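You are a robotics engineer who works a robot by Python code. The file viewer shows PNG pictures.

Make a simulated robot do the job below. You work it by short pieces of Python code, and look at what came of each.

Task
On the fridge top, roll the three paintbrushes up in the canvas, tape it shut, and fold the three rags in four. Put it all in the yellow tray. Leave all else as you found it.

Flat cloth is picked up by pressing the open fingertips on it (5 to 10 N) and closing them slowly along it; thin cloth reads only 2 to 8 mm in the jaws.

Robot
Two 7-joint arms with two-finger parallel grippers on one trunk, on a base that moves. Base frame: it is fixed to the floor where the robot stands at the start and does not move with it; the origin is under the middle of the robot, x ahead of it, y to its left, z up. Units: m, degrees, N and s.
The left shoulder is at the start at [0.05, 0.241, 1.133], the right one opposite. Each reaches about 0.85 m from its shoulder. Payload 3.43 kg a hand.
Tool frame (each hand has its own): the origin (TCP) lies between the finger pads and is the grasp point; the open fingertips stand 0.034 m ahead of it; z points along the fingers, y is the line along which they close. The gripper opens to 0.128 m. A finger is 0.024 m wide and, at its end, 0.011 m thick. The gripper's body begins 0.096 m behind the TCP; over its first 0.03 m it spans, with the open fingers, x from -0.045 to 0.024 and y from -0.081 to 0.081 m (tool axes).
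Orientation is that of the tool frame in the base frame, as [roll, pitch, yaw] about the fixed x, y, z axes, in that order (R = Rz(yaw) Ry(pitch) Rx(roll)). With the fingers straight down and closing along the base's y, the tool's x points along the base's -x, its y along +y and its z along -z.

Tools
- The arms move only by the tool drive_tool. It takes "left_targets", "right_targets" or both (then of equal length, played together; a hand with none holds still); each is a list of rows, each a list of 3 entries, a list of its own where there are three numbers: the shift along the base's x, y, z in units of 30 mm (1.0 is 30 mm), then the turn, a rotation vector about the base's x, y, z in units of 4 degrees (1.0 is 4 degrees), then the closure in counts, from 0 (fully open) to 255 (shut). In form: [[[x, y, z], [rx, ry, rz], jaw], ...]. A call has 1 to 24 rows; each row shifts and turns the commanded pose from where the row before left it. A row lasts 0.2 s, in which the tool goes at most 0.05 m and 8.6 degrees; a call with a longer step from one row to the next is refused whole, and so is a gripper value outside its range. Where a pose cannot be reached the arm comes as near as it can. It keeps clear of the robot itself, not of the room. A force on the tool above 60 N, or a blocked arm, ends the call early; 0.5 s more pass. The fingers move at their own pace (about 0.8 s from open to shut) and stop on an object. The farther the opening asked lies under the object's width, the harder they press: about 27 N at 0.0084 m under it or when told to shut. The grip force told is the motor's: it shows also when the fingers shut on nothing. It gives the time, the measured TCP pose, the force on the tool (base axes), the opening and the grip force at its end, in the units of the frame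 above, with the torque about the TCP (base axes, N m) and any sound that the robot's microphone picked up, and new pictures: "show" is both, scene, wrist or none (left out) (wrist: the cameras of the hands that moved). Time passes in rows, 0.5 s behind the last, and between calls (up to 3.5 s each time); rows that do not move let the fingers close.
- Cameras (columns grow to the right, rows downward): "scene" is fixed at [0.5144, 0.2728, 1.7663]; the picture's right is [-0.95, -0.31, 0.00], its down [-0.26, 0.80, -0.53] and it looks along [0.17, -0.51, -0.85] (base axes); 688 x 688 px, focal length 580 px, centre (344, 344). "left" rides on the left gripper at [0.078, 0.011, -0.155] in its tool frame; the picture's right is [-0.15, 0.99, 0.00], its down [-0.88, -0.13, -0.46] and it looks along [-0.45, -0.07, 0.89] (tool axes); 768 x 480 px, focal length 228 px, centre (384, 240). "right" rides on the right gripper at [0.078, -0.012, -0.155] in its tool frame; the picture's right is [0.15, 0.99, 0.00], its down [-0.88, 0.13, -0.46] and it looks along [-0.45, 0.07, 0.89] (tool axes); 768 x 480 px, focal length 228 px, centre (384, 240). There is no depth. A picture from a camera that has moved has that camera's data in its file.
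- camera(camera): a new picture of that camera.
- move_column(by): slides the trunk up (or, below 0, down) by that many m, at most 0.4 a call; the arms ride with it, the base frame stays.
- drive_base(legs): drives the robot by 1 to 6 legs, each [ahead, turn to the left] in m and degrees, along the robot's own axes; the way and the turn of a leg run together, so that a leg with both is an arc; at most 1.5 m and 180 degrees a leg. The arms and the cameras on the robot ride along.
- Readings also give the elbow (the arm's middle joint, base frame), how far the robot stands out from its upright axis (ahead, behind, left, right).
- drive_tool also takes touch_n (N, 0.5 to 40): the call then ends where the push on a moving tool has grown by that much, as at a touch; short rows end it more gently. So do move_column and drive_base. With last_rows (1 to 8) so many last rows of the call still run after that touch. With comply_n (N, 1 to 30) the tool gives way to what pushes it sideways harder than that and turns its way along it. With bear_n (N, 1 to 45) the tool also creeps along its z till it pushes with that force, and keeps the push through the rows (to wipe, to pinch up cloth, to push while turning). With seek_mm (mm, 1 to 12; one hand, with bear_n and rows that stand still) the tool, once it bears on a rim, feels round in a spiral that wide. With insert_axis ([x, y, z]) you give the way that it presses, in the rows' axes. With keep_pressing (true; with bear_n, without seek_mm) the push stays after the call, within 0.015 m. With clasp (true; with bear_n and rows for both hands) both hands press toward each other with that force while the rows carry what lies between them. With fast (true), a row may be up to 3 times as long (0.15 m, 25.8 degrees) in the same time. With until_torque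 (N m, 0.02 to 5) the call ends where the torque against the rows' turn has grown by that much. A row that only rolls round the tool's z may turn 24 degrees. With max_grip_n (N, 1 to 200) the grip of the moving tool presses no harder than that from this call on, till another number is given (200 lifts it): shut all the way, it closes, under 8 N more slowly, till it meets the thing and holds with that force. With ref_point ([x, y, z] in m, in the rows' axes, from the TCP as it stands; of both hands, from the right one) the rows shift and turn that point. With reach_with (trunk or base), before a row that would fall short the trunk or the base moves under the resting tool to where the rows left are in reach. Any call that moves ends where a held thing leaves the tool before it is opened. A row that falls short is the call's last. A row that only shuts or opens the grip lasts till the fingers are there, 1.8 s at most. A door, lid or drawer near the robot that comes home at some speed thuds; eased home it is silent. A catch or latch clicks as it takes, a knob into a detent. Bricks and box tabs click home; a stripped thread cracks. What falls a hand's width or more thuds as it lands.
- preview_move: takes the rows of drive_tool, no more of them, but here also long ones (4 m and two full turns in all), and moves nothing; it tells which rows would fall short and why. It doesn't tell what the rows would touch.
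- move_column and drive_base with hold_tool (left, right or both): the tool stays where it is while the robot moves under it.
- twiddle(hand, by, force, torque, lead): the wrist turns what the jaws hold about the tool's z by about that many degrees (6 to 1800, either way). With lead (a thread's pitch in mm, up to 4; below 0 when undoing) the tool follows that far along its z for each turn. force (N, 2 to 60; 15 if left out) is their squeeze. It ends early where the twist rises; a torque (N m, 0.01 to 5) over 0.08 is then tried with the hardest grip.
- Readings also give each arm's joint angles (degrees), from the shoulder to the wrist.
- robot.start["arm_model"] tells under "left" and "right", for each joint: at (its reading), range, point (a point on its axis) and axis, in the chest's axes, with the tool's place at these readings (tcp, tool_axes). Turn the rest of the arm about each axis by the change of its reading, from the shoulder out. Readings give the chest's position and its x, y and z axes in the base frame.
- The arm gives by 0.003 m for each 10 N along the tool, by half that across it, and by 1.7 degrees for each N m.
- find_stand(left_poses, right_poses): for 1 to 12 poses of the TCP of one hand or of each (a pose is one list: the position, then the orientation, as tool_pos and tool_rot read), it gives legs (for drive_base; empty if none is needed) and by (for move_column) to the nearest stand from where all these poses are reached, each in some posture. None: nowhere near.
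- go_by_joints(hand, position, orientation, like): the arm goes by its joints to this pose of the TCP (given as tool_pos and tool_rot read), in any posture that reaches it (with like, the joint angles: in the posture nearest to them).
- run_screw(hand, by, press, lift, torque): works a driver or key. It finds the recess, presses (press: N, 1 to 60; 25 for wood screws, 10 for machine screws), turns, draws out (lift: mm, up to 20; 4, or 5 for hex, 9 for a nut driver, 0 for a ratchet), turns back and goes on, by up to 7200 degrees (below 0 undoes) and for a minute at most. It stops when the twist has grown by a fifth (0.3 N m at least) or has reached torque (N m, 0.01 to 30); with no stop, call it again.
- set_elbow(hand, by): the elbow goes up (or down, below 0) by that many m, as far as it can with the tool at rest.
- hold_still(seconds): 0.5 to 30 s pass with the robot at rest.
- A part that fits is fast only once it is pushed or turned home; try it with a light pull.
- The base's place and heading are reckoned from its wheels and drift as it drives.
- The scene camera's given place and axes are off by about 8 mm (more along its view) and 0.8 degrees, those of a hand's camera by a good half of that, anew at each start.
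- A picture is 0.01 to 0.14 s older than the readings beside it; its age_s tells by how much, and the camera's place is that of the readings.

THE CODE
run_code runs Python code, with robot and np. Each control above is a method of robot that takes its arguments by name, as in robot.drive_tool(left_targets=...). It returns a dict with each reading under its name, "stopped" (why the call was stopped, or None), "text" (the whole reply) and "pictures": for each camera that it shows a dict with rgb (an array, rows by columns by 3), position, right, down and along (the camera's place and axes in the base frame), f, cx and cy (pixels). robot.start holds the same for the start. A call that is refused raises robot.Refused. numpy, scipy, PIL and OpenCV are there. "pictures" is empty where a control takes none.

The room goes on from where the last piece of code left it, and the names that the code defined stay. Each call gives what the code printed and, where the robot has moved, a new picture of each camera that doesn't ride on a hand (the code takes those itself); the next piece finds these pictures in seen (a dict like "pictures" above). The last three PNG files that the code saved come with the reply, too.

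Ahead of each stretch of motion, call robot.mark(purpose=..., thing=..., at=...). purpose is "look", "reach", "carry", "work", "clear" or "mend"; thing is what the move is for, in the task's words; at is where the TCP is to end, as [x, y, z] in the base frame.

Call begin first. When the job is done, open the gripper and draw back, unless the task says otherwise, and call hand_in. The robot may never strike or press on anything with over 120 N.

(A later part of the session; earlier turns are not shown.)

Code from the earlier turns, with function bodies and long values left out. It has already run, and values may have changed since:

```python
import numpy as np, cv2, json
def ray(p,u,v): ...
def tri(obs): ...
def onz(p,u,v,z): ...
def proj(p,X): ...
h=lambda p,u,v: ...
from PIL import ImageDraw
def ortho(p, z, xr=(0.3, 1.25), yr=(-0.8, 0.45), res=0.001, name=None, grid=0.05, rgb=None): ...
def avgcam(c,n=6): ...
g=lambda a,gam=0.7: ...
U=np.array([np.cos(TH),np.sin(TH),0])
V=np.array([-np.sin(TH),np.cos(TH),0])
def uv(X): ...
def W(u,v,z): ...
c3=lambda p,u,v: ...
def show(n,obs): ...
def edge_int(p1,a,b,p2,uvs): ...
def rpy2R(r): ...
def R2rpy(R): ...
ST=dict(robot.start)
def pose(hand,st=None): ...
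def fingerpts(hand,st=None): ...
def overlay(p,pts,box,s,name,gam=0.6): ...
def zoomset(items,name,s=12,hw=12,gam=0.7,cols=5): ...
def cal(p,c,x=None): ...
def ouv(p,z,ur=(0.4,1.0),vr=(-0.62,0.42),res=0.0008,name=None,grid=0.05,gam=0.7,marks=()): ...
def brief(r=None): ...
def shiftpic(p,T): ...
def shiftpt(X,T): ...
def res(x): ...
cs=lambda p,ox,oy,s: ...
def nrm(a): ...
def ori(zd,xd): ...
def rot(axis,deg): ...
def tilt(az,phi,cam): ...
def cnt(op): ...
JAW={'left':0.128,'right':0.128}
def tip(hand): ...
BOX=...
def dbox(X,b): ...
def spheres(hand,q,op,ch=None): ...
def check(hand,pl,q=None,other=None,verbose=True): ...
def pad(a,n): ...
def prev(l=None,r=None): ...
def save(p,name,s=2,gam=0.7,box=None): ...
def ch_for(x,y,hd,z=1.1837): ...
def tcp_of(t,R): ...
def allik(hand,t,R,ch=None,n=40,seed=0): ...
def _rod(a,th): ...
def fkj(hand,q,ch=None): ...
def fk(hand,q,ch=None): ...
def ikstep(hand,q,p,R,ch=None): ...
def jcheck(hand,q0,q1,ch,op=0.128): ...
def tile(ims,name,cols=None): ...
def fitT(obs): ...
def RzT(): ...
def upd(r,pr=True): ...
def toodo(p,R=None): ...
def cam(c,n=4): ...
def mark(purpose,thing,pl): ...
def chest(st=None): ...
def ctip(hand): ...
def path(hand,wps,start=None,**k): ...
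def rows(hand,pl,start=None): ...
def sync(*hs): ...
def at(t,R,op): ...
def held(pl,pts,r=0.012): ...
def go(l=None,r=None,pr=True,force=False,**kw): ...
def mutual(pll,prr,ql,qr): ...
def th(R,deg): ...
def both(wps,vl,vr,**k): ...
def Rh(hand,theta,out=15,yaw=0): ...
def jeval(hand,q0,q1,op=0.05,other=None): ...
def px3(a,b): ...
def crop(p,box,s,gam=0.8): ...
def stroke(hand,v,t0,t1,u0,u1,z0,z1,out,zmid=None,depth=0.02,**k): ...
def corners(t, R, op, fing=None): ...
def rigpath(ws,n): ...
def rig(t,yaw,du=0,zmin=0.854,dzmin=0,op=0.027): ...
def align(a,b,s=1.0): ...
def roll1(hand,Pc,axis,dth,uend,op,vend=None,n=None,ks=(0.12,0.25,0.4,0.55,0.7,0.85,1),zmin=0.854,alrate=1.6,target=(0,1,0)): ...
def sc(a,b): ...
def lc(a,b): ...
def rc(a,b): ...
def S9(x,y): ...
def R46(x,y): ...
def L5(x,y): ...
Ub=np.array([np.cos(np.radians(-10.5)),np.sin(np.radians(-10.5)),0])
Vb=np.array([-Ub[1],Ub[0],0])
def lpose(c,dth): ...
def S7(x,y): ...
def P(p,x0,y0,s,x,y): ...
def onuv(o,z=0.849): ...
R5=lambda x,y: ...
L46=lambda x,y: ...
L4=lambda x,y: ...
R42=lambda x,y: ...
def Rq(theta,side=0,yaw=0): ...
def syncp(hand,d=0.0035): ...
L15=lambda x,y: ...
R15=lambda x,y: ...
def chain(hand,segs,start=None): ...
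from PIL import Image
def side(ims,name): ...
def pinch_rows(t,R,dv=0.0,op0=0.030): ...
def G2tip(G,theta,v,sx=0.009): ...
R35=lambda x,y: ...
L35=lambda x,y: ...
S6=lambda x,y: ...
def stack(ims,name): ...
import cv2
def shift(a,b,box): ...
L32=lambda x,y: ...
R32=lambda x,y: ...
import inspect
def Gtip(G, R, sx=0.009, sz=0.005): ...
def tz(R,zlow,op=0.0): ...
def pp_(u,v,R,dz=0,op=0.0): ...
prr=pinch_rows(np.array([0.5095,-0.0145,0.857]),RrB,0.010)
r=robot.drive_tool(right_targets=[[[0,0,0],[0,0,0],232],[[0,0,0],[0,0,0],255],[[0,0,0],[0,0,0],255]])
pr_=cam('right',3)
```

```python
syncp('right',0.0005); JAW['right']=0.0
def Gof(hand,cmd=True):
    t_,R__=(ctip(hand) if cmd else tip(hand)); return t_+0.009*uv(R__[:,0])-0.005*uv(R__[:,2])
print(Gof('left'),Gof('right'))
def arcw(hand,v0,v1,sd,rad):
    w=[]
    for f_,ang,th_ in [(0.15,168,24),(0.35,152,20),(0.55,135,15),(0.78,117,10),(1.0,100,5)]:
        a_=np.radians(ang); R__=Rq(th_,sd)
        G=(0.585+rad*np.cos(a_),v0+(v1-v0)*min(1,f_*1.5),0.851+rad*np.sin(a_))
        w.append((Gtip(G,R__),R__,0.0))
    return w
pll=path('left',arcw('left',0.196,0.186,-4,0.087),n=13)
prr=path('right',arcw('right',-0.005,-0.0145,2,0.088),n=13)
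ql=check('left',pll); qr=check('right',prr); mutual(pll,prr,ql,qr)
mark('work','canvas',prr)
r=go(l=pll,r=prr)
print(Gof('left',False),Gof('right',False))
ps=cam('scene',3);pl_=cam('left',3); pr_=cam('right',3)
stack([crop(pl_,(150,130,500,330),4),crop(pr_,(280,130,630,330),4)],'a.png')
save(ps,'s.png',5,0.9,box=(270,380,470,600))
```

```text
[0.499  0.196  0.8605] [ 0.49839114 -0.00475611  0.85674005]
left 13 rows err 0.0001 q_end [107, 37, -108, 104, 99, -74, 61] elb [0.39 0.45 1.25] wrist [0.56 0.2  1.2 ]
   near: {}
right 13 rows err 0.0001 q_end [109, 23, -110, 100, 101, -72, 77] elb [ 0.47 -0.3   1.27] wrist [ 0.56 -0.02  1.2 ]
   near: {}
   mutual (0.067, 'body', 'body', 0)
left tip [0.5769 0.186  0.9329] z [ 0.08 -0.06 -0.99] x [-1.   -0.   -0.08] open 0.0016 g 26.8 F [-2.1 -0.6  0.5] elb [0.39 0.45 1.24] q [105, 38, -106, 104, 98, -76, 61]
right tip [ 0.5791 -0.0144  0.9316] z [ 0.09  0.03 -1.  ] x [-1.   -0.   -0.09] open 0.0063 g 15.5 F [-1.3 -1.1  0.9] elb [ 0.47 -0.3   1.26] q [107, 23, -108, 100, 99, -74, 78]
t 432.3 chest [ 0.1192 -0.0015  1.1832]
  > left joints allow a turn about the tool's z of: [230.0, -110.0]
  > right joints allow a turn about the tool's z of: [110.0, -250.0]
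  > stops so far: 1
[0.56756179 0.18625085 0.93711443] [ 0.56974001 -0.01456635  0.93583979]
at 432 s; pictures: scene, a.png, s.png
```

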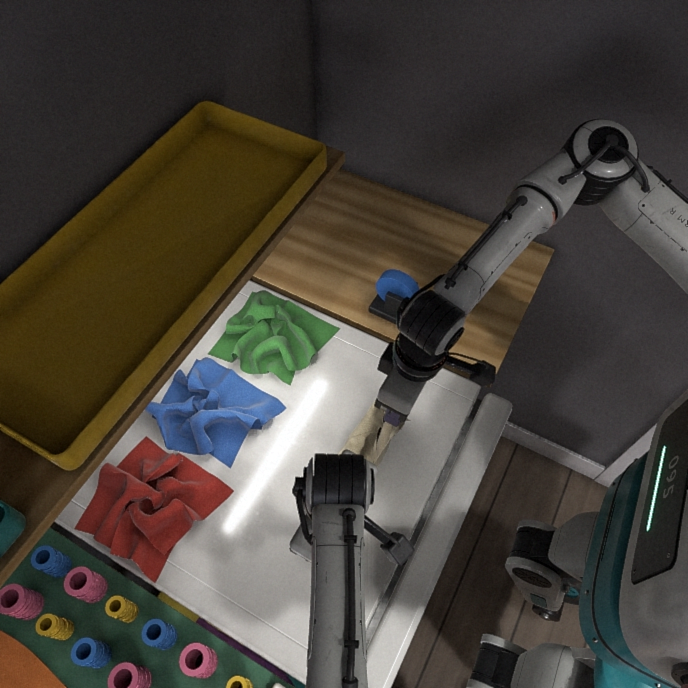

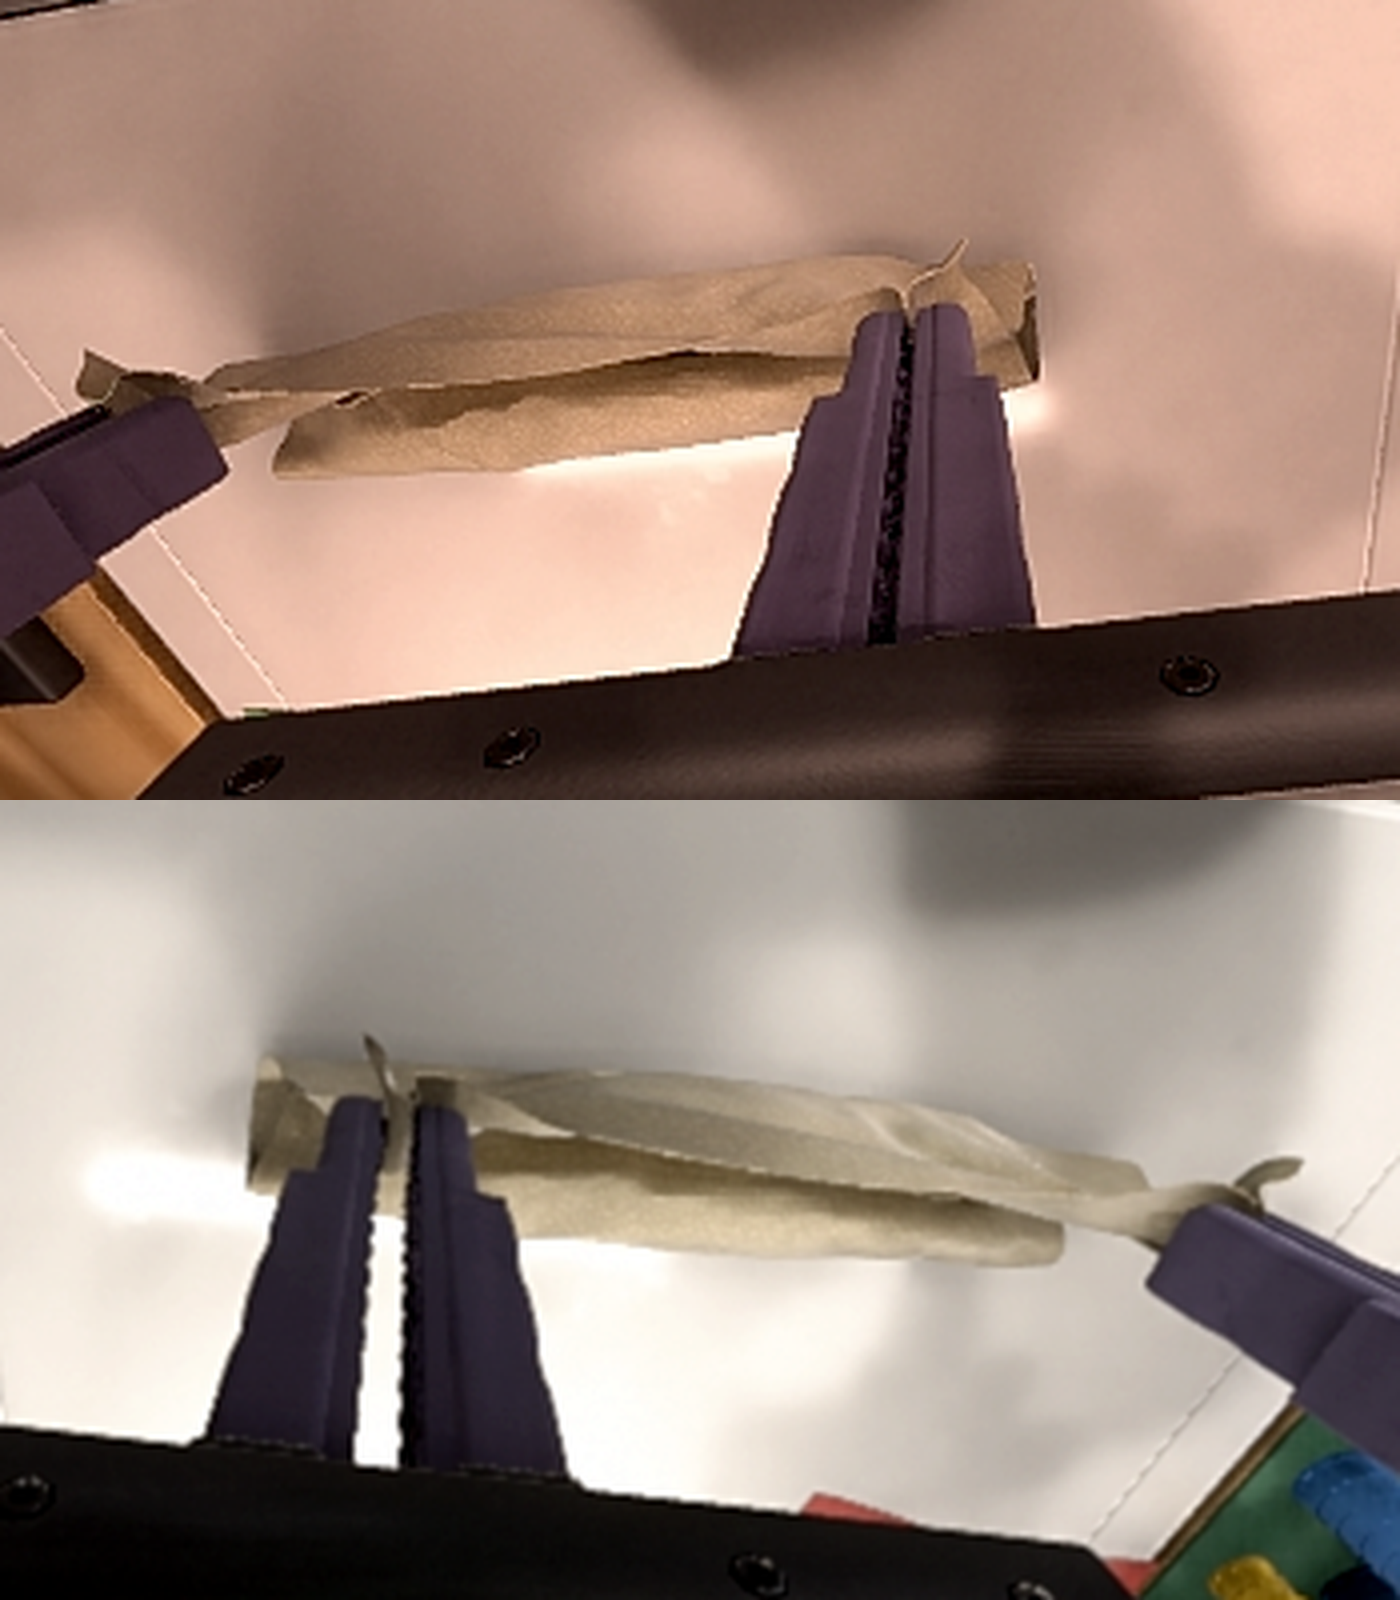

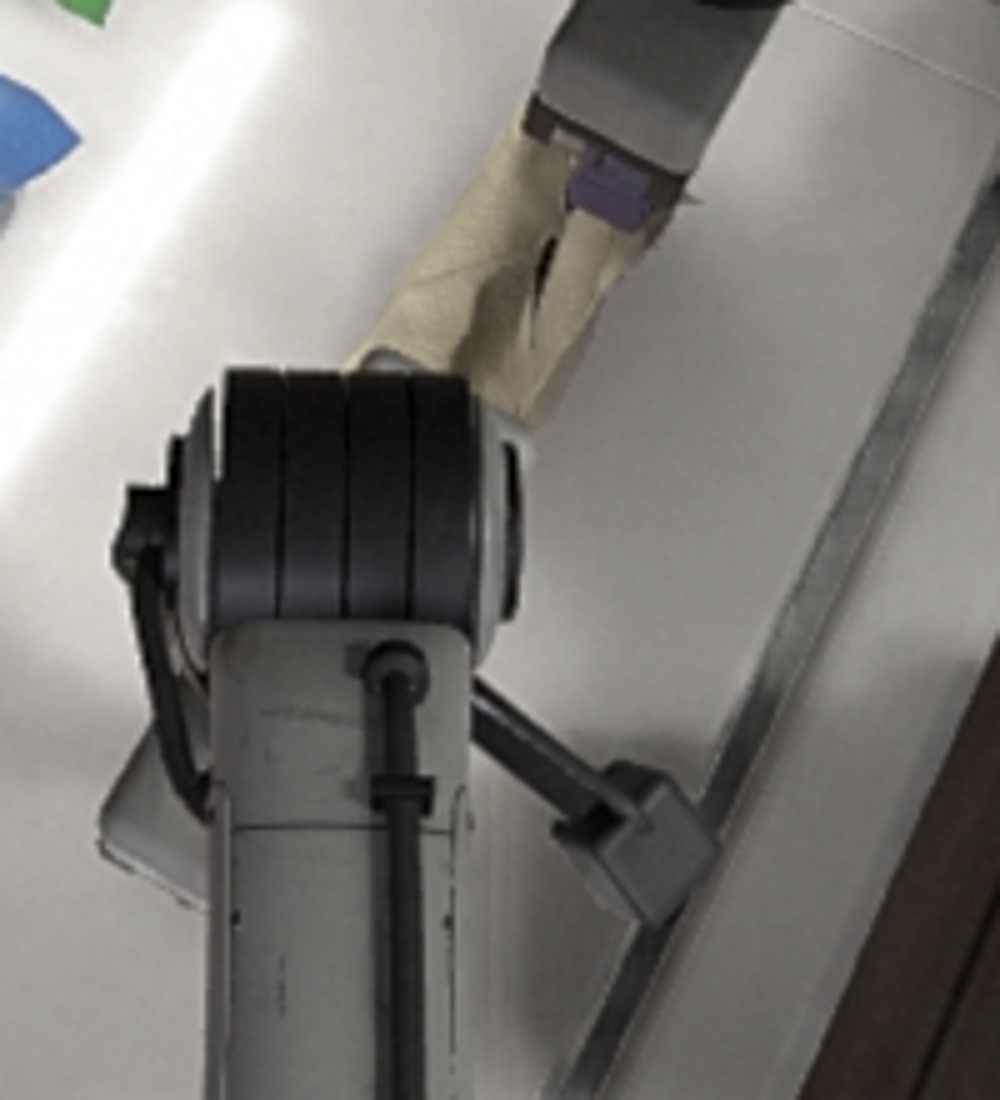

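```python
a=ouv(pr_,0.860,(0.52,0.67),(-0.09,0.25),0.0003,None,0.02,0.8)
b=ouv(pl_,0.860,(0.52,0.67),(-0.09,0.25),0.0003,None,0.02,0.8)
stack([a,b],'ab.png')
side([crop(pl_,(330,175,430,250),8),crop(pr_,(470,185,570,260),8)],'a.png')
```

```text
at 432 s; pictures: ab.png, a.png
```

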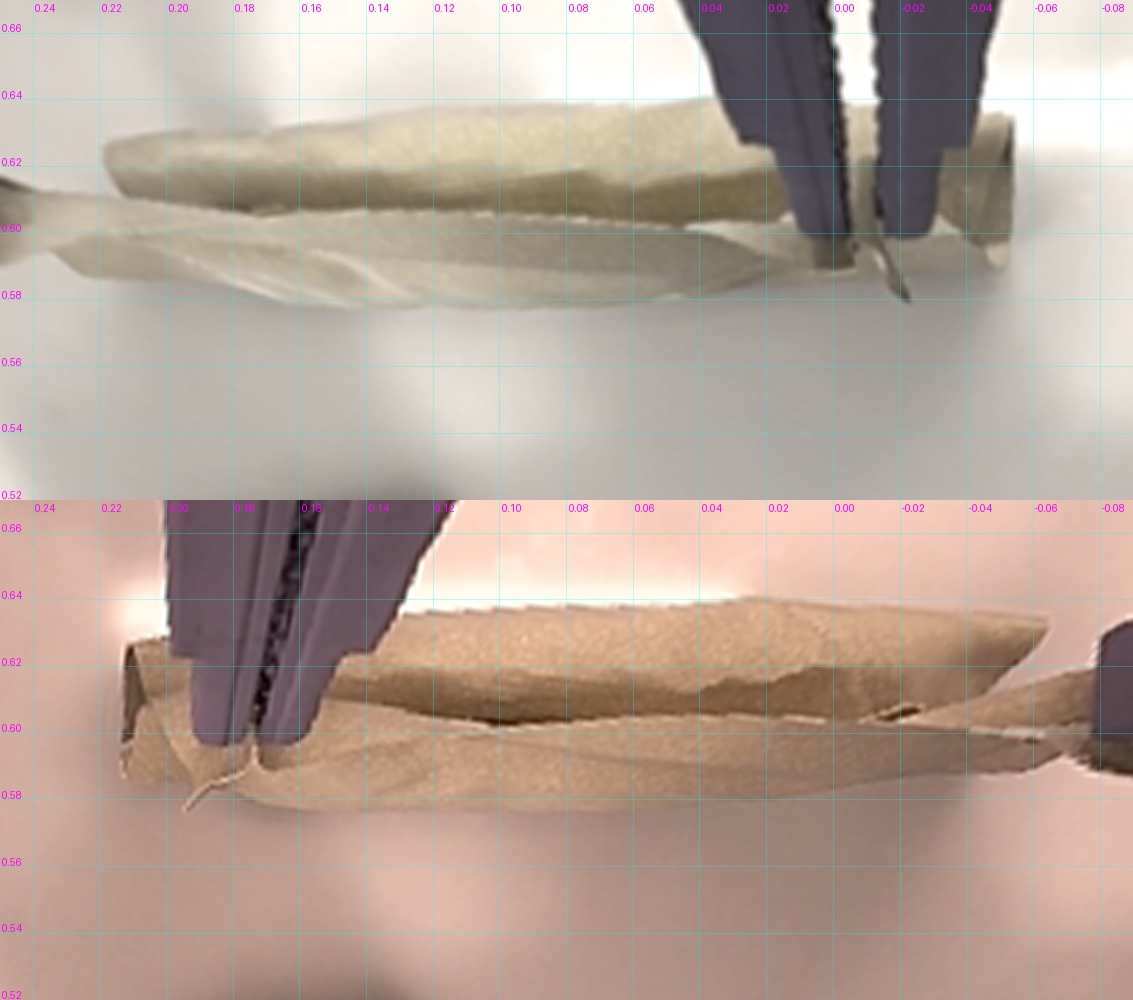

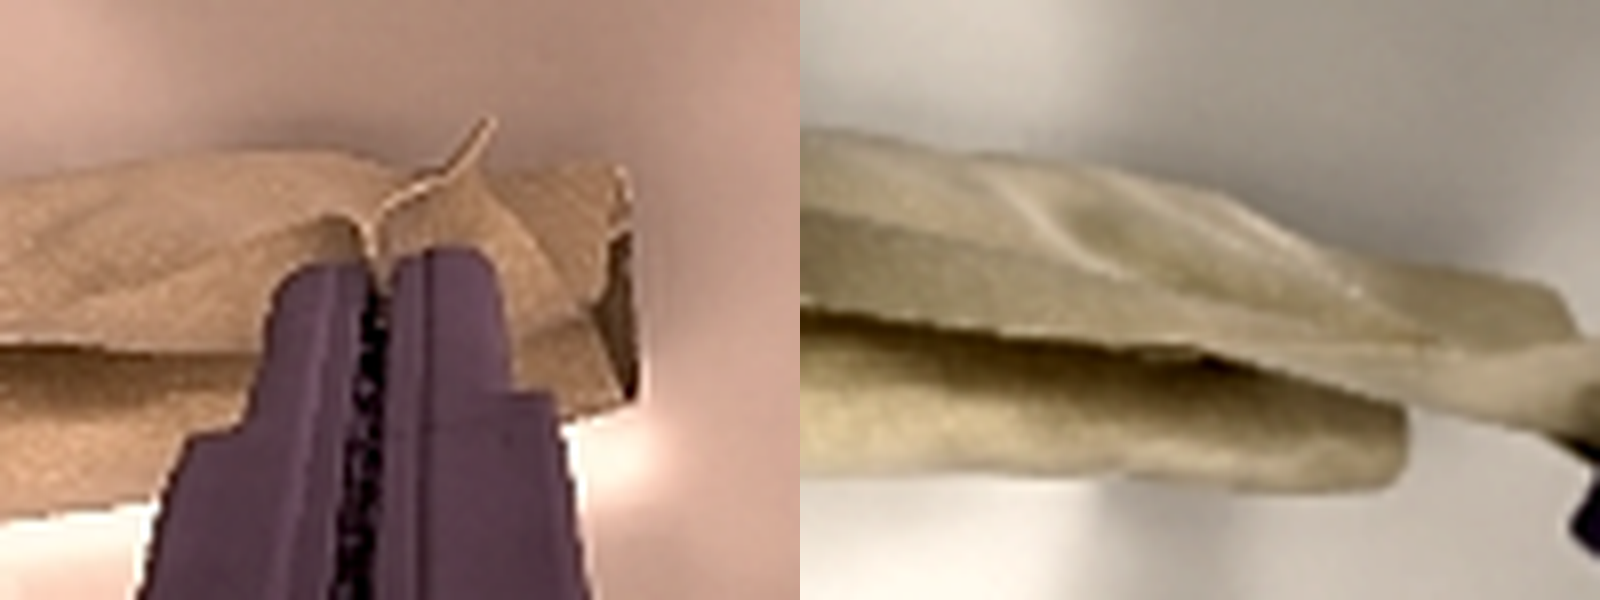

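```python
def wrapw(v_,sd,du=0.0):
    w=[]
    for G,th_ in [((0.597,0.937),0),((0.621,0.927),-6),((0.638,0.913),-11),((0.647,0.900),-14),((0.652,0.888),-16)]:
        R__=Rq(th_,sd); w.append((Gtip((G[0]+du,v_,G[1]),R__),R__,0.0))
    return w
pll=path('left',wrapw(0.186,-4,-0.002),n=12)
prr=path('right',wrapw(-0.0145,2,0.002),n=12)
ql=check('left',pll); qr=check('right',prr); mutual(pll,prr,ql,qr)
print(prev(pll,prr) if False else '')
```

```text
left 12 rows err 0.0002 q_end [91, 11, -105, 43, 113, -93, 27] elb [0.46 0.32 1.18] wrist [0.73 0.2  1.14]
   near: {'shelf': (0.01, 'wrist', 11), 'traywall': (0.025, 'wrist', 11), 'roll': (0.043, 'fing', 11)}
right 12 rows err 0.0002 q_end [91, 2, -106, 39, 115, -92, 38] elb [ 0.49 -0.19  1.18] wrist [ 0.74 -0.02  1.14]
   near: {'shelf': (0.006, 'wrist', 11), 'traywall': (0.021, 'wrist', 11), 'roll': (0.045, 'fing', 11)}
   mutual (0.068, 'body', 'body', 0)
at 432 s; pictures: none, as the robot has not moved
```

```python
def wrapw(v_,sd,du=0.0):
    w=[]
    for G,th_ in [((0.597,0.937),1),((0.621,0.927),-3),((0.638,0.913),-6),((0.647,0.900),-8),((0.652,0.888),-9)]:
        R__=Rq(th_,sd); w.append((Gtip((G[0]+du,v_,G[1]),R__),R__,0.0))
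    return w
pll=path('left',wrapw(0.186,-4,-0.002),n=12)
prr=path('right',wrapw(-0.0145,2,0.002),n=12)
ql=check('left',pll); qr=check('right',prr); mutual(pll,prr,ql,qr)
mark('work','canvas',prr)
r=go(l=pll,r=prr)
print(Gof('left',False),Gof('right',False))
ps=cam('scene',3);pl_=cam('left',3); pr_=cam('right',3)
stack([crop(pl_,(130,90,480,290),4),crop(pr_,(290,90,640,290),4)],'a.png')
a=ouv(pr_,0.866,(0.54,0.69),(-0.09,0.25),0.0003,None,0.02,0.8)
b=ouv(pl_,0.866,(0.54,0.69),(-0.09,0.25),0.0003,None,0.02,0.8)
stack([a,b],'ab.png')
```

```text
left 12 rows err 0.0002 q_end [93, 18, -105, 59, 109, -85, 35] elb [0.45 0.36 1.2 ] wrist [0.7  0.2  1.15]
   near: {'shelf': (0.04, 'wrist', 11), 'roll': (0.045, 'fing', 11)}
right 12 rows err 0.0002 q_end [94, 9, -106, 55, 110, -84, 47] elb [ 0.49 -0.23  1.2 ] wrist [ 0.7  -0.02  1.15]
   near: {'shelf': (0.036, 'wrist', 11), 'traywall': (0.049, 'wrist', 11), 'roll': (0.046, 'fing', 11)}
   mutual (0.068, 'body', 'body', 0)
left tip [0.6566 0.1863 0.8822] z [-0.16 -0.06 -0.99] x [-0.99 -0.    0.16] open 0.0016 g 27.2 F [-0.8 -0.2  0.8] elb [0.45 0.36 1.2 ] q [94, 18, -105, 59, 109, -85, 35]
right tip [ 0.662  -0.0141  0.88  ] z [-0.15  0.03 -0.99] x [-0.99  0.    0.15] open 0.0063 g 15.5 F [ 0.4 -1.1  1.8] elb [ 0.49 -0.23  1.2 ] q [94, 9, -106, 55, 110, -84, 47]
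t 435.1 chest [ 0.1192 -0.0015  1.1827]
  > left joints allow a turn about the tool's z of: [200.0, -140.0]
  > right joints allow a turn about the tool's z of: [130.0, -220.0]
  > stops so far: 1
[0.64848576 0.18658004 0.88854548] [ 0.653875   -0.01429257  0.88635574]
at 435 s; pictures: scene, a.png, ab.png
```

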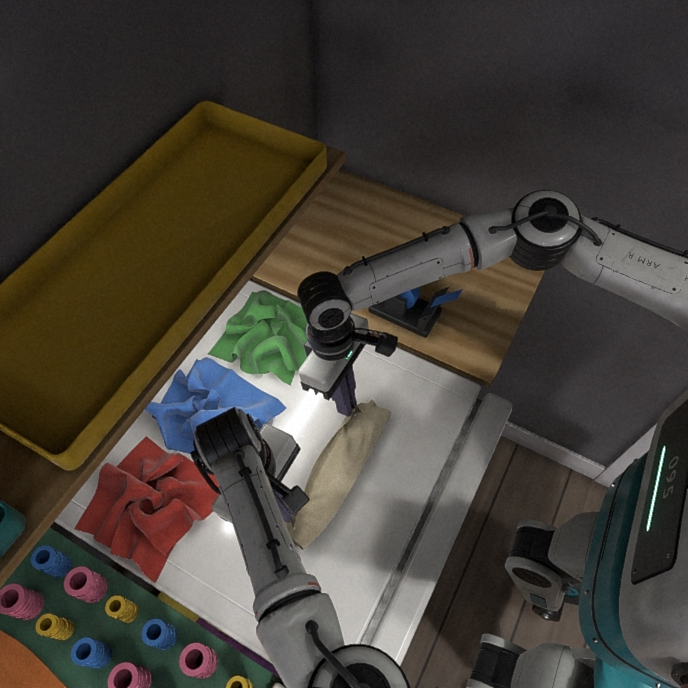

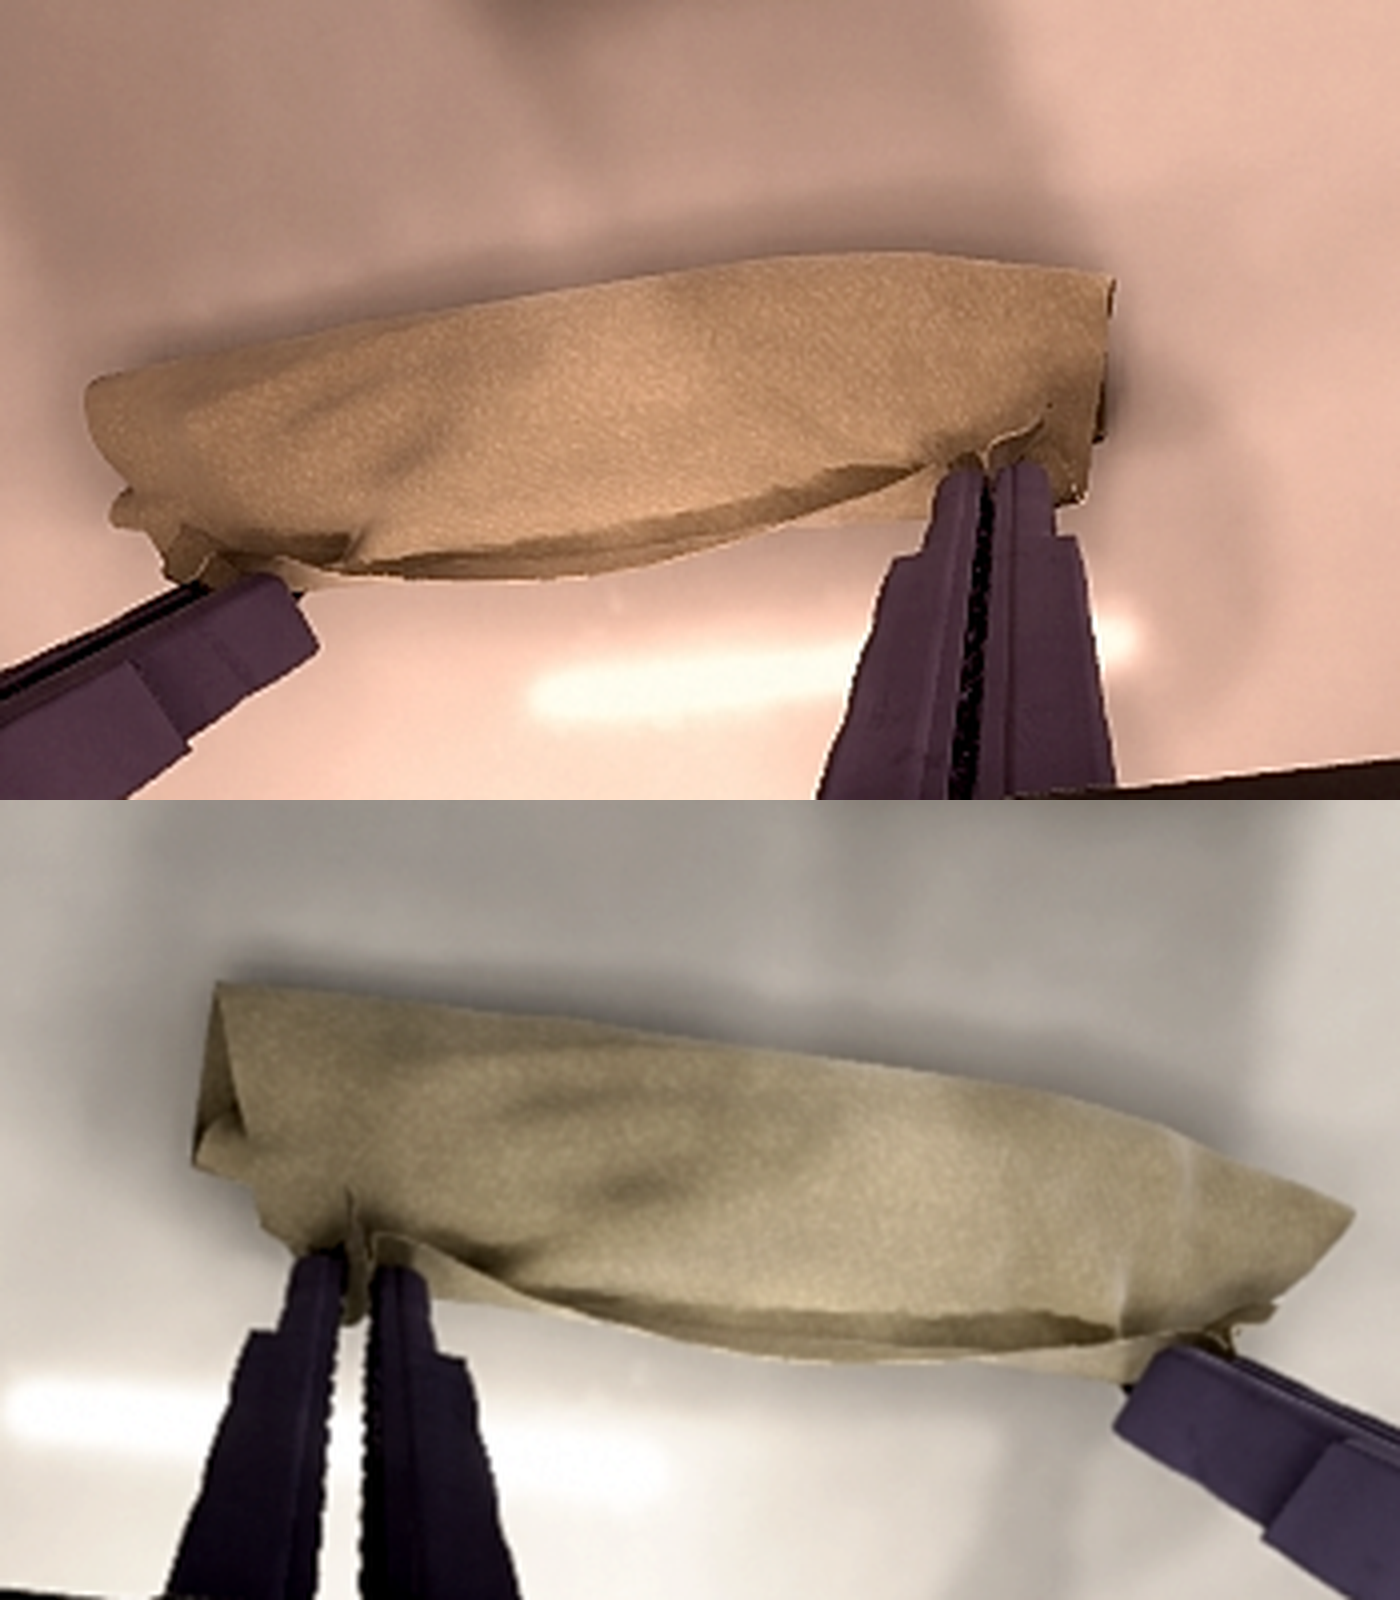

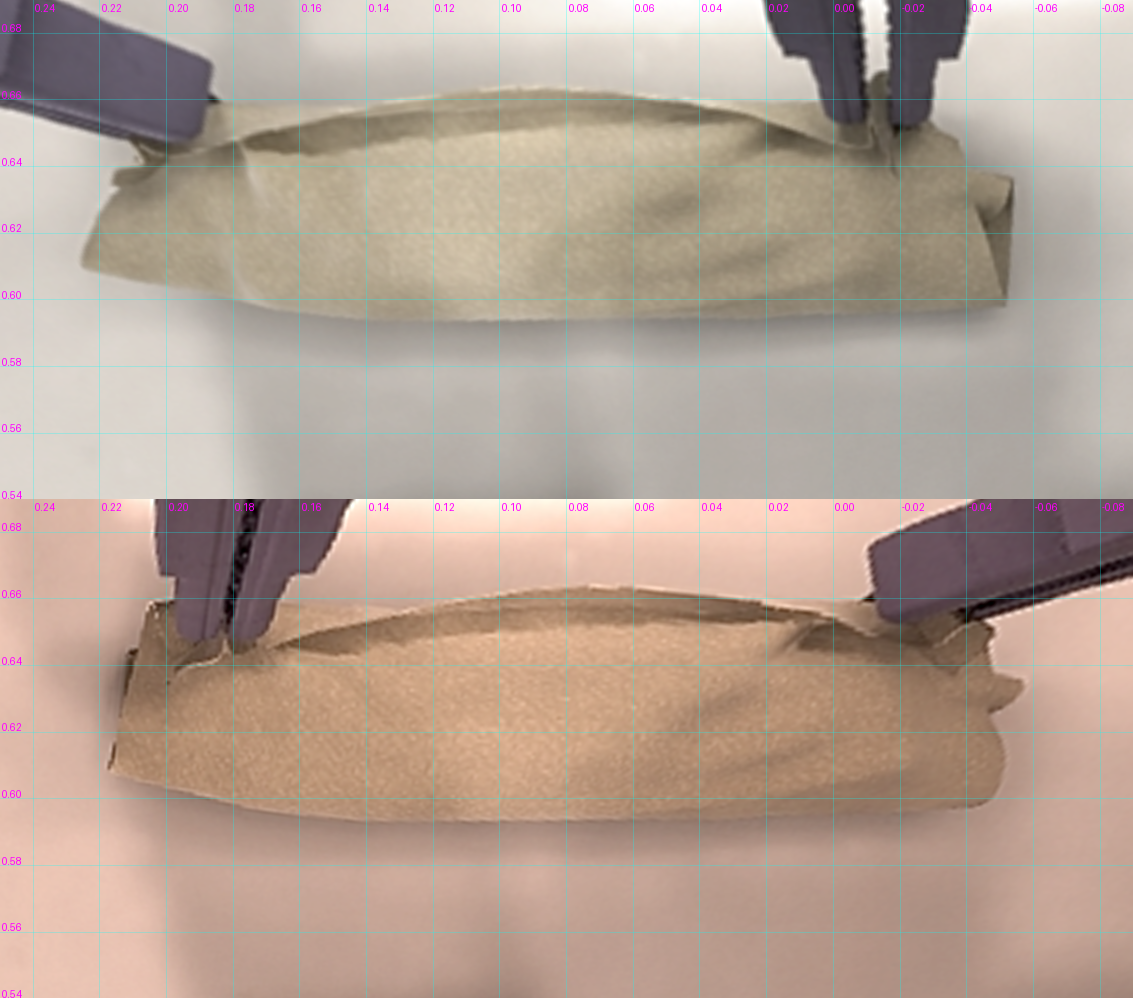

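```python
def relw(hand,G,sd):
    R__=Rq(-9,sd); t1_=Gtip(G,R__)
    return chain(hand,[([(t1_,R__,0.0)],2),([(t1_,R__,0.024)],1),4,([(t1_+np.array([0.002,0,0.012]),Rq(-7,sd),0.024),(t1_+np.array([-0.012,0,0.045]),Rq(2,sd),0.03)],5)])
pll=relw('left',(0.657,0.186,0.887),-4); prr=relw('right',(0.660,-0.0145,0.887),2)
ql=check('left',pll); qr=check('right',prr); mutual(pll,prr,ql,qr)
mark('clear','canvas',prr)
r=go(l=pll,r=prr)
ps=cam('scene',3);pl_=cam('left',3); pr_=cam('right',3)
stack([crop(pl_,(150,110,470,290),4),crop(pr_,(300,110,620,290),4)],'a.png')
a=ouv(pr_,0.866,(0.56,0.71),(-0.09,0.25),0.0003,None,0.02,0.8)
b=ouv(pl_,0.866,(0.56,0.71),(-0.09,0.25),0.0003,None,0.02,0.8)
stack([a,b],'ab.png')
```

```text
left 12 rows err 0.0001 q_end [101, 28, -105, 80, 103, -78, 46] elb [0.42 0.41 1.23] wrist [0.64 0.2  1.19]
   near: {'shelf': (0.033, 'wrist', 1), 'traywall': (0.046, 'wrist', 1), 'roll': (0.044, 'fing', 2)}
right 12 rows err 0.0001 q_end [102, 17, -107, 76, 104, -78, 60] elb [ 0.48 -0.27  1.24] wrist [ 0.65 -0.02  1.2 ]
   near: {'shelf': (0.03, 'wrist', 1), 'traywall': (0.043, 'wrist', 1), 'roll': (0.046, 'fing', 6)}
   mutual (0.068, 'body', 'body', 0)
left tip [0.6507 0.1857 0.9258] z [ 0.02 -0.06 -1.  ] x [-1.   -0.   -0.02] open 0.0297 g 0.1 F [1.3 0.6 0.1] elb [0.43 0.41 1.23] q [100, 28, -104, 80, 102, -79, 47]
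right tip [ 0.6557 -0.0142  0.9236] z [ 0.03  0.04 -1.  ] x [-1.    0.   -0.03] open 0.0293 g 0.0 F [-0.1 -0.9  0.3] elb [ 0.48 -0.27  1.24] q [102, 17, -107, 76, 104, -77, 60]
t 438.3 chest [ 0.1194 -0.0015  1.1829]
  > left joints allow a turn about the tool's z of: [220.0, -130.0]
  > right joints allow a turn about the tool's z of: [130.0, -230.0]
  > stops so far: 1
at 438 s; pictures: scene, a.png, ab.png
```

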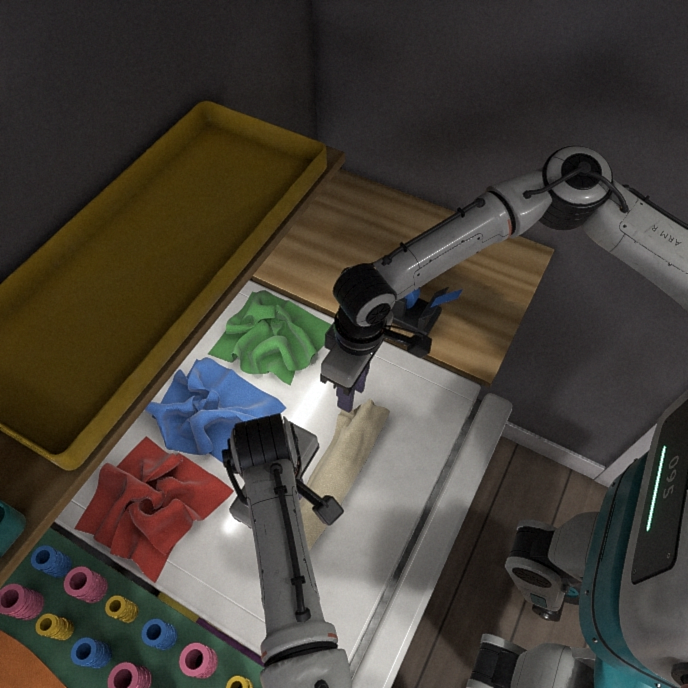

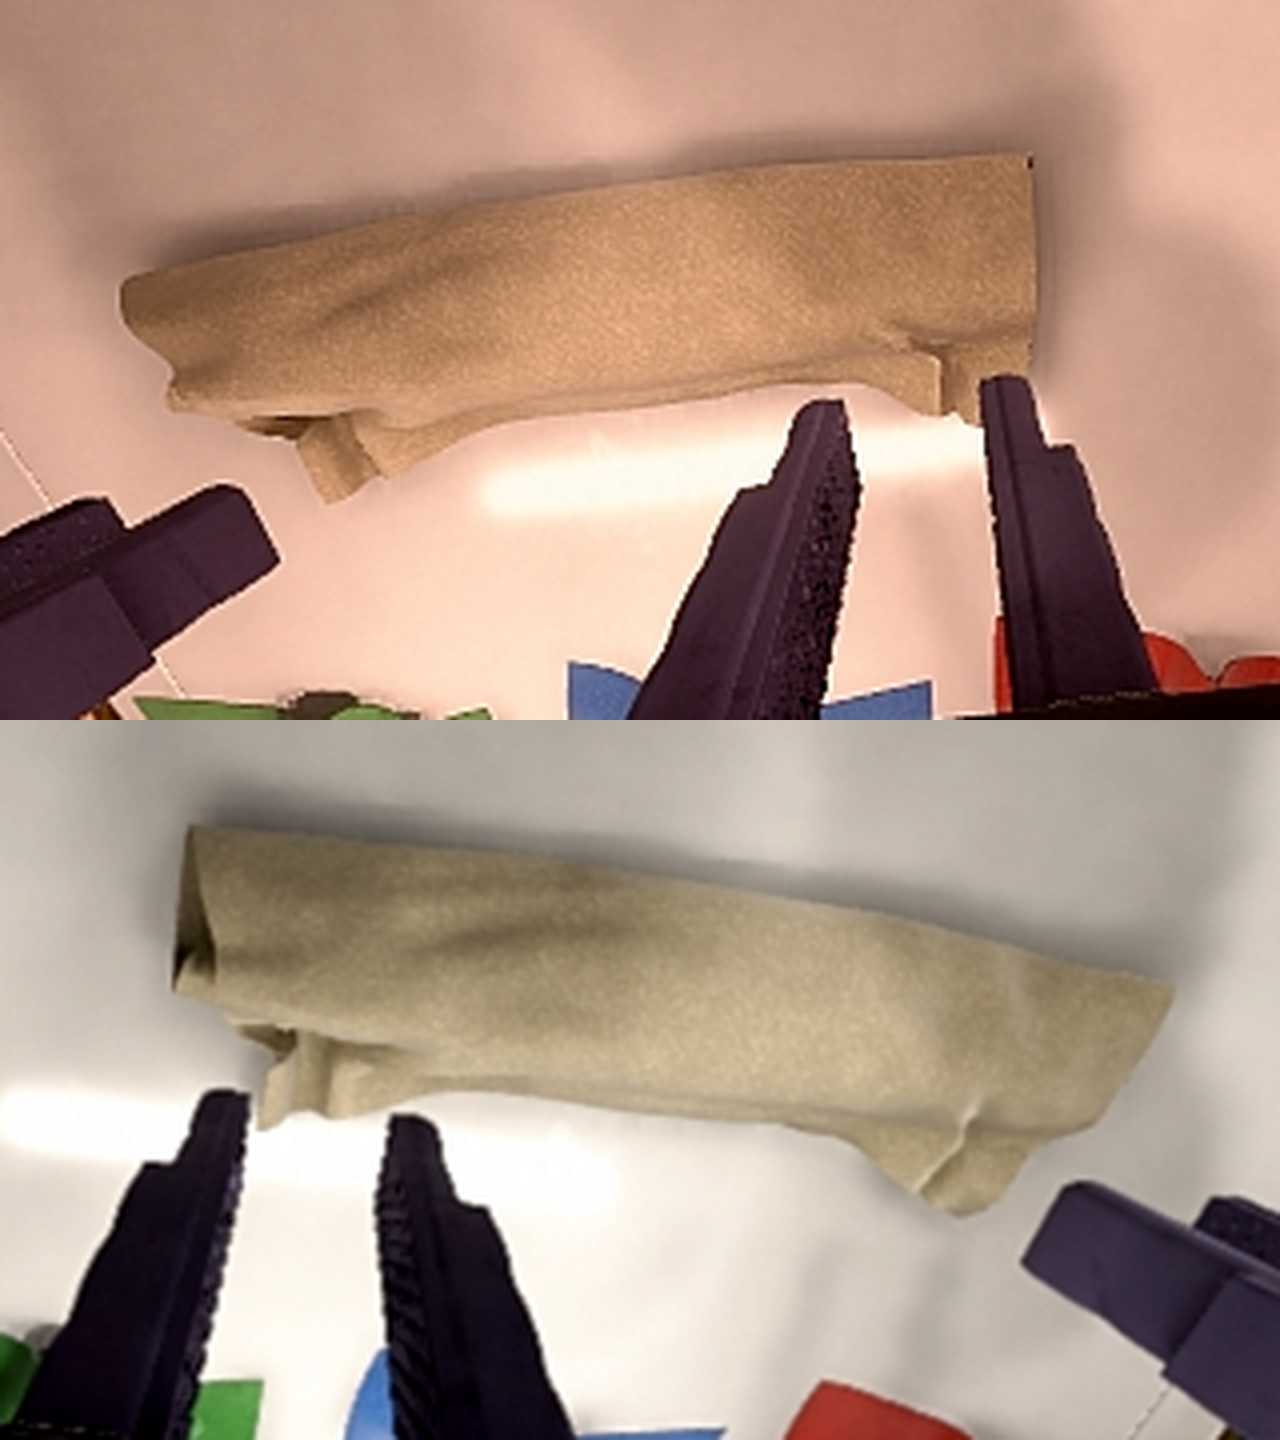

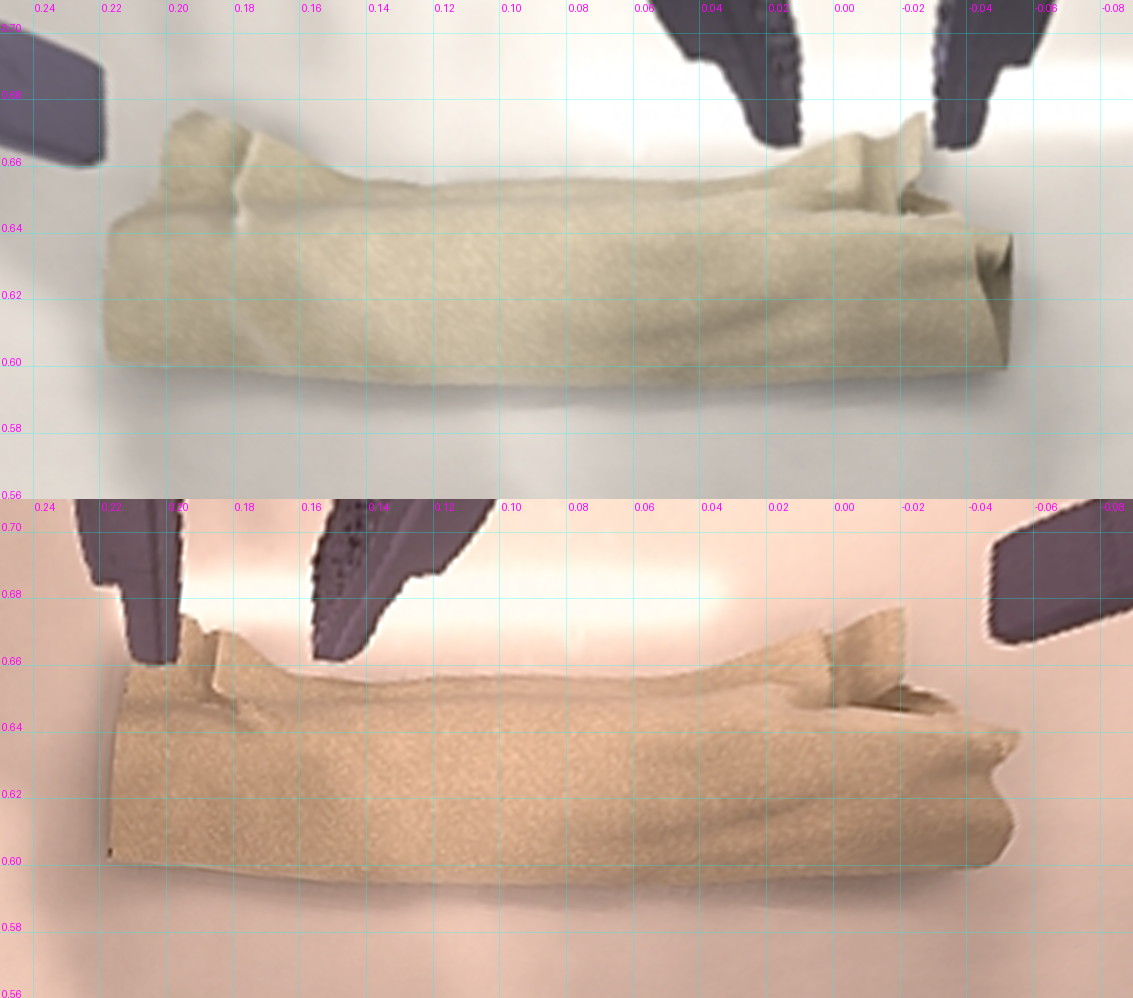

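```python
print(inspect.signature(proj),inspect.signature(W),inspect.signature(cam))
pl8=cam('left',10); pr8=cam('right',10)
def samp(p,Pts):
    # Pts (...,3) in uv -> grey
    B=Pts[...,0:1]*Ub+Pts[...,1:2]*Vb+Pts[...,2:3]*np.array([0,0,1.])
    return B
print(W((0.6,0.1,0.85)) if False else None)
try:
    print(W(0.6,0.1,0.85))
except Exception as e: print(e)
print(Ub,Vb,U,V, pl8.keys(), pl8['position'])
```

```text
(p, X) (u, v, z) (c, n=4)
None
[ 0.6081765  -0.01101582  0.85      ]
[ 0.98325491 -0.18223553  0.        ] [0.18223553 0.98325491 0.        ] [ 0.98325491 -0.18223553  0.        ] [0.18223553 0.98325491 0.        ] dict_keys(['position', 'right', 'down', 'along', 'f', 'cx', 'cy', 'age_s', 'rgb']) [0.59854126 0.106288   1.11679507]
at 438 s; pictures: none, as the robot has not moved
```

```python
def orth(p,z,ur,vr,res_,col=False):
    us=np.arange(ur[1],ur[0],-res_); vs=np.arange(vr[1],vr[0],-res_)
    UU,VV=np.meshgrid(us,vs,indexing='ij')
    X_=UU[...,None]*Ub+VV[...,None]*Vb; X_[...,2]=z
    D=X_-np.array(p['position'])
    zz=D@np.array(p['along']); xx=p['cx']+p['f']*(D@np.array(p['right']))/zz-0.5; yy=p['cy']+p['f']*(D@np.array(p['down']))/zz-0.5
    im_=np.asarray(p['rgb']).astype(np.float32)
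    if not col: im_=im_.mean(2)
    return cv2.remap(im_,xx.astype(np.float32),yy.astype(np.float32),cv2.INTER_CUBIC),us,vs
def sweep(pa,pb,ur,vr,zs,res_=0.0005,win=(31,7),hp=4):
    sc_=[]
    for z_ in zs:
        A,us,vs=orth(pa,z_,ur,vr,res_); B,_,_=orth(pb,z_,ur,vr,res_)
        A=np.log(A+5);B=np.log(B+5)
        A=cv2.GaussianBlur(A,(0,0),1.0)-cv2.GaussianBlur(A,(0,0),hp); B=cv2.GaussianBlur(B,(0,0),1.0)-cv2.GaussianBlur(B,(0,0),hp)
        A=A-cv2.blur(A,(15,1)); B=B-cv2.blur(B,(15,1))
        bl=lambda x_: cv2.blur(x_,win)
        sc_.append(bl(A*B)/np.sqrt(bl(A*A)*bl(B*B)+1e-12))
    return np.array(sc_),us,vs
zs=np.arange(0.845,0.905,0.001)
sc_,us,vs=sweep(pl8,pr8,(0.585,0.68),(-0.06,0.23),zs,win=(61,7))
ims_=[]
for v0 in [0.19,0.15,0.11,0.07,0.03,-0.01]:
    j_=np.argmin(abs(vs-v0)); S_=sc_[:,:,j_]  # z,u
    im_=np.clip(S_[::-1,::-1]*400,0,255).astype(np.uint8)
    im_=Image.fromarray(im_).resize((int(len(us)*2.5),len(zs)*5),Image.BILINEAR).convert('RGB')
    d_=ImageDraw.Draw(im_); d_.text((3,3),'v %.2f'%v0,fill=(255,255,0))
    for u_ in np.arange(0.59,0.68,0.01): d_.text(((u_-0.585)*5000-8,288),'%.2f'%u_,fill=(255,0,255))
    for z_ in np.arange(0.85,0.9,0.01): d_.text((0,(0.9045-z_)*5000-5),'%.2f'%z_,fill=(0,255,255))
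    ims_.append(im_)
Wd,Hh=ims_[0].size; out_=Image.new('RGB',(Wd*3,Hh*2))
for i_,im_ in enumerate(ims_): out_.paste(im_,((i_%3)*Wd,(i_//3)*Hh))
out_.save('a.png')
```

```text
at 438 s; pictures: a.png
```

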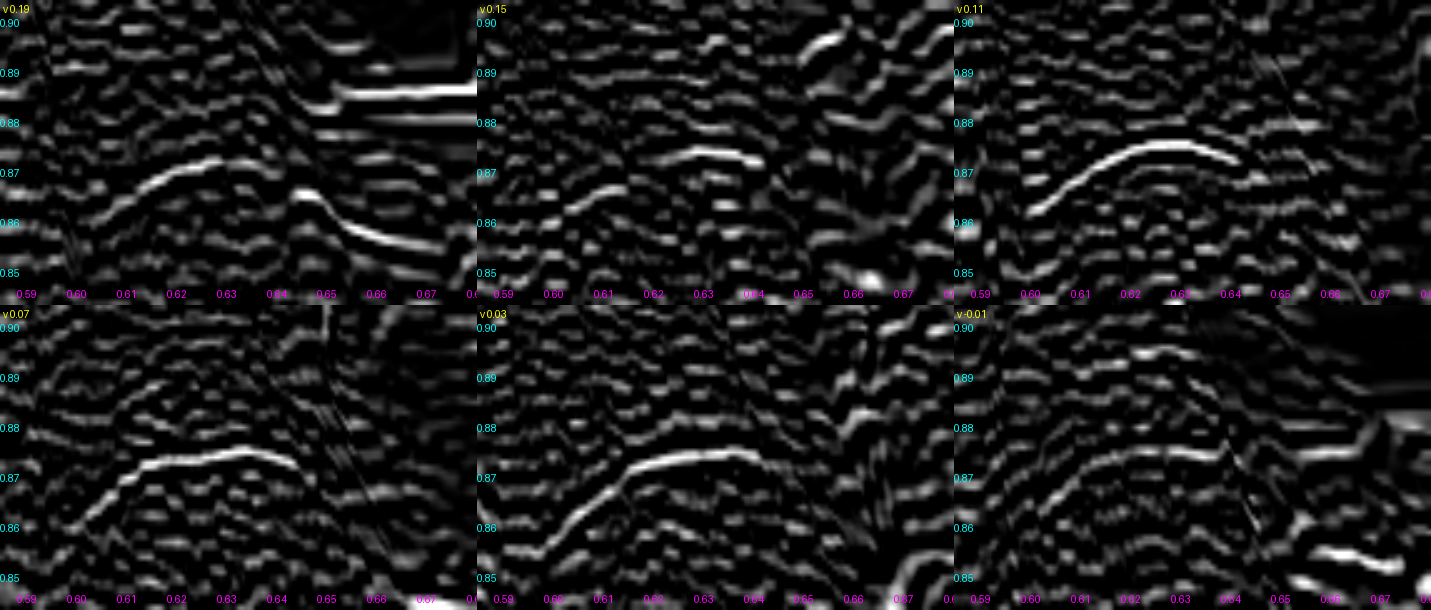

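```python
print(np.round(uv(Rh('right',38,25)[:,2]),3),np.round(uv(Rh('right',38,25)[:,1]),3),np.round(uv(Rh('right',38,25)[:,0]),3))
print(np.round(uv(Rh('left',75,15)[:,2]),3),np.round(uv(Rh('left',75,15)[:,1]),3))
BOX['roll']=([0.594,-0.05,0.8],[0.66,0.22,0.877])
RlC=Rh('left',0,15)
pll=path('left',[(np.array([0.63,0.14,0.925]),Rh('left',2,8,yaw=45),0.07),(np.array([0.619,0.116,0.905]),RlC,0.092)],n=16)
print(np.round(uv(Rh('left',2,8,yaw=45)[:,0]),3),np.round(uv(Rh('right',15,10,yaw=-45)[:,0]),3))
for out_ in [15,25,32]:
    RrT=Rh('right',38,out_); tT=np.array([0.5885,-0.257,0.9556]); tpre=tT-0.055*uv(RrT[:,2])
    prr=path('right',[(np.array([0.59,-0.12,0.985]),Rh('right',15,10,yaw=-45),0.03),(tpre,RrT,0.03)],n=16)
    qr=check('right',prr)
ql=check('left',pll)
```

```text
[ 0.558  0.423 -0.714] [-0.788  0.    -0.616] [ 0.26  -0.906 -0.333]
[ 0.933 -0.259 -0.25 ] [ 0.259 -0.     0.966]
[-0.697  0.704 -0.139] [-0.665 -0.728 -0.168]
right 16 rows err 0.0001 q_end [122, 102, -114, 140, 78, -62, -50] elb [ 0.16 -0.53  1.15] wrist [ 0.4  -0.34  1.2 ]
   near: {'wall': (-0.025, 'upper', 14)}
right 16 rows err 0.0002 q_end [120, 107, -114, 132, 94, -56, -71] elb [ 0.14 -0.52  1.14] wrist [ 0.41 -0.39  1.19]
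   near: {'wall': (-0.025, 'upper', 13)}
right 16 rows err 0.0002 q_end [119, 108, -115, 125, 106, -54, -85] elb [ 0.13 -0.52  1.14] wrist [ 0.42 -0.43  1.17]
   near: {'wall': (-0.026, 'upper', 12)}
left 16 rows err 0.0001 q_end [93, 29, -98, 86, 102, -72, -38] elb [0.43 0.41 1.2 ] wrist [0.62 0.19 1.17]
   near: {}
at 438 s; pictures: none, as the robot has not moved
```

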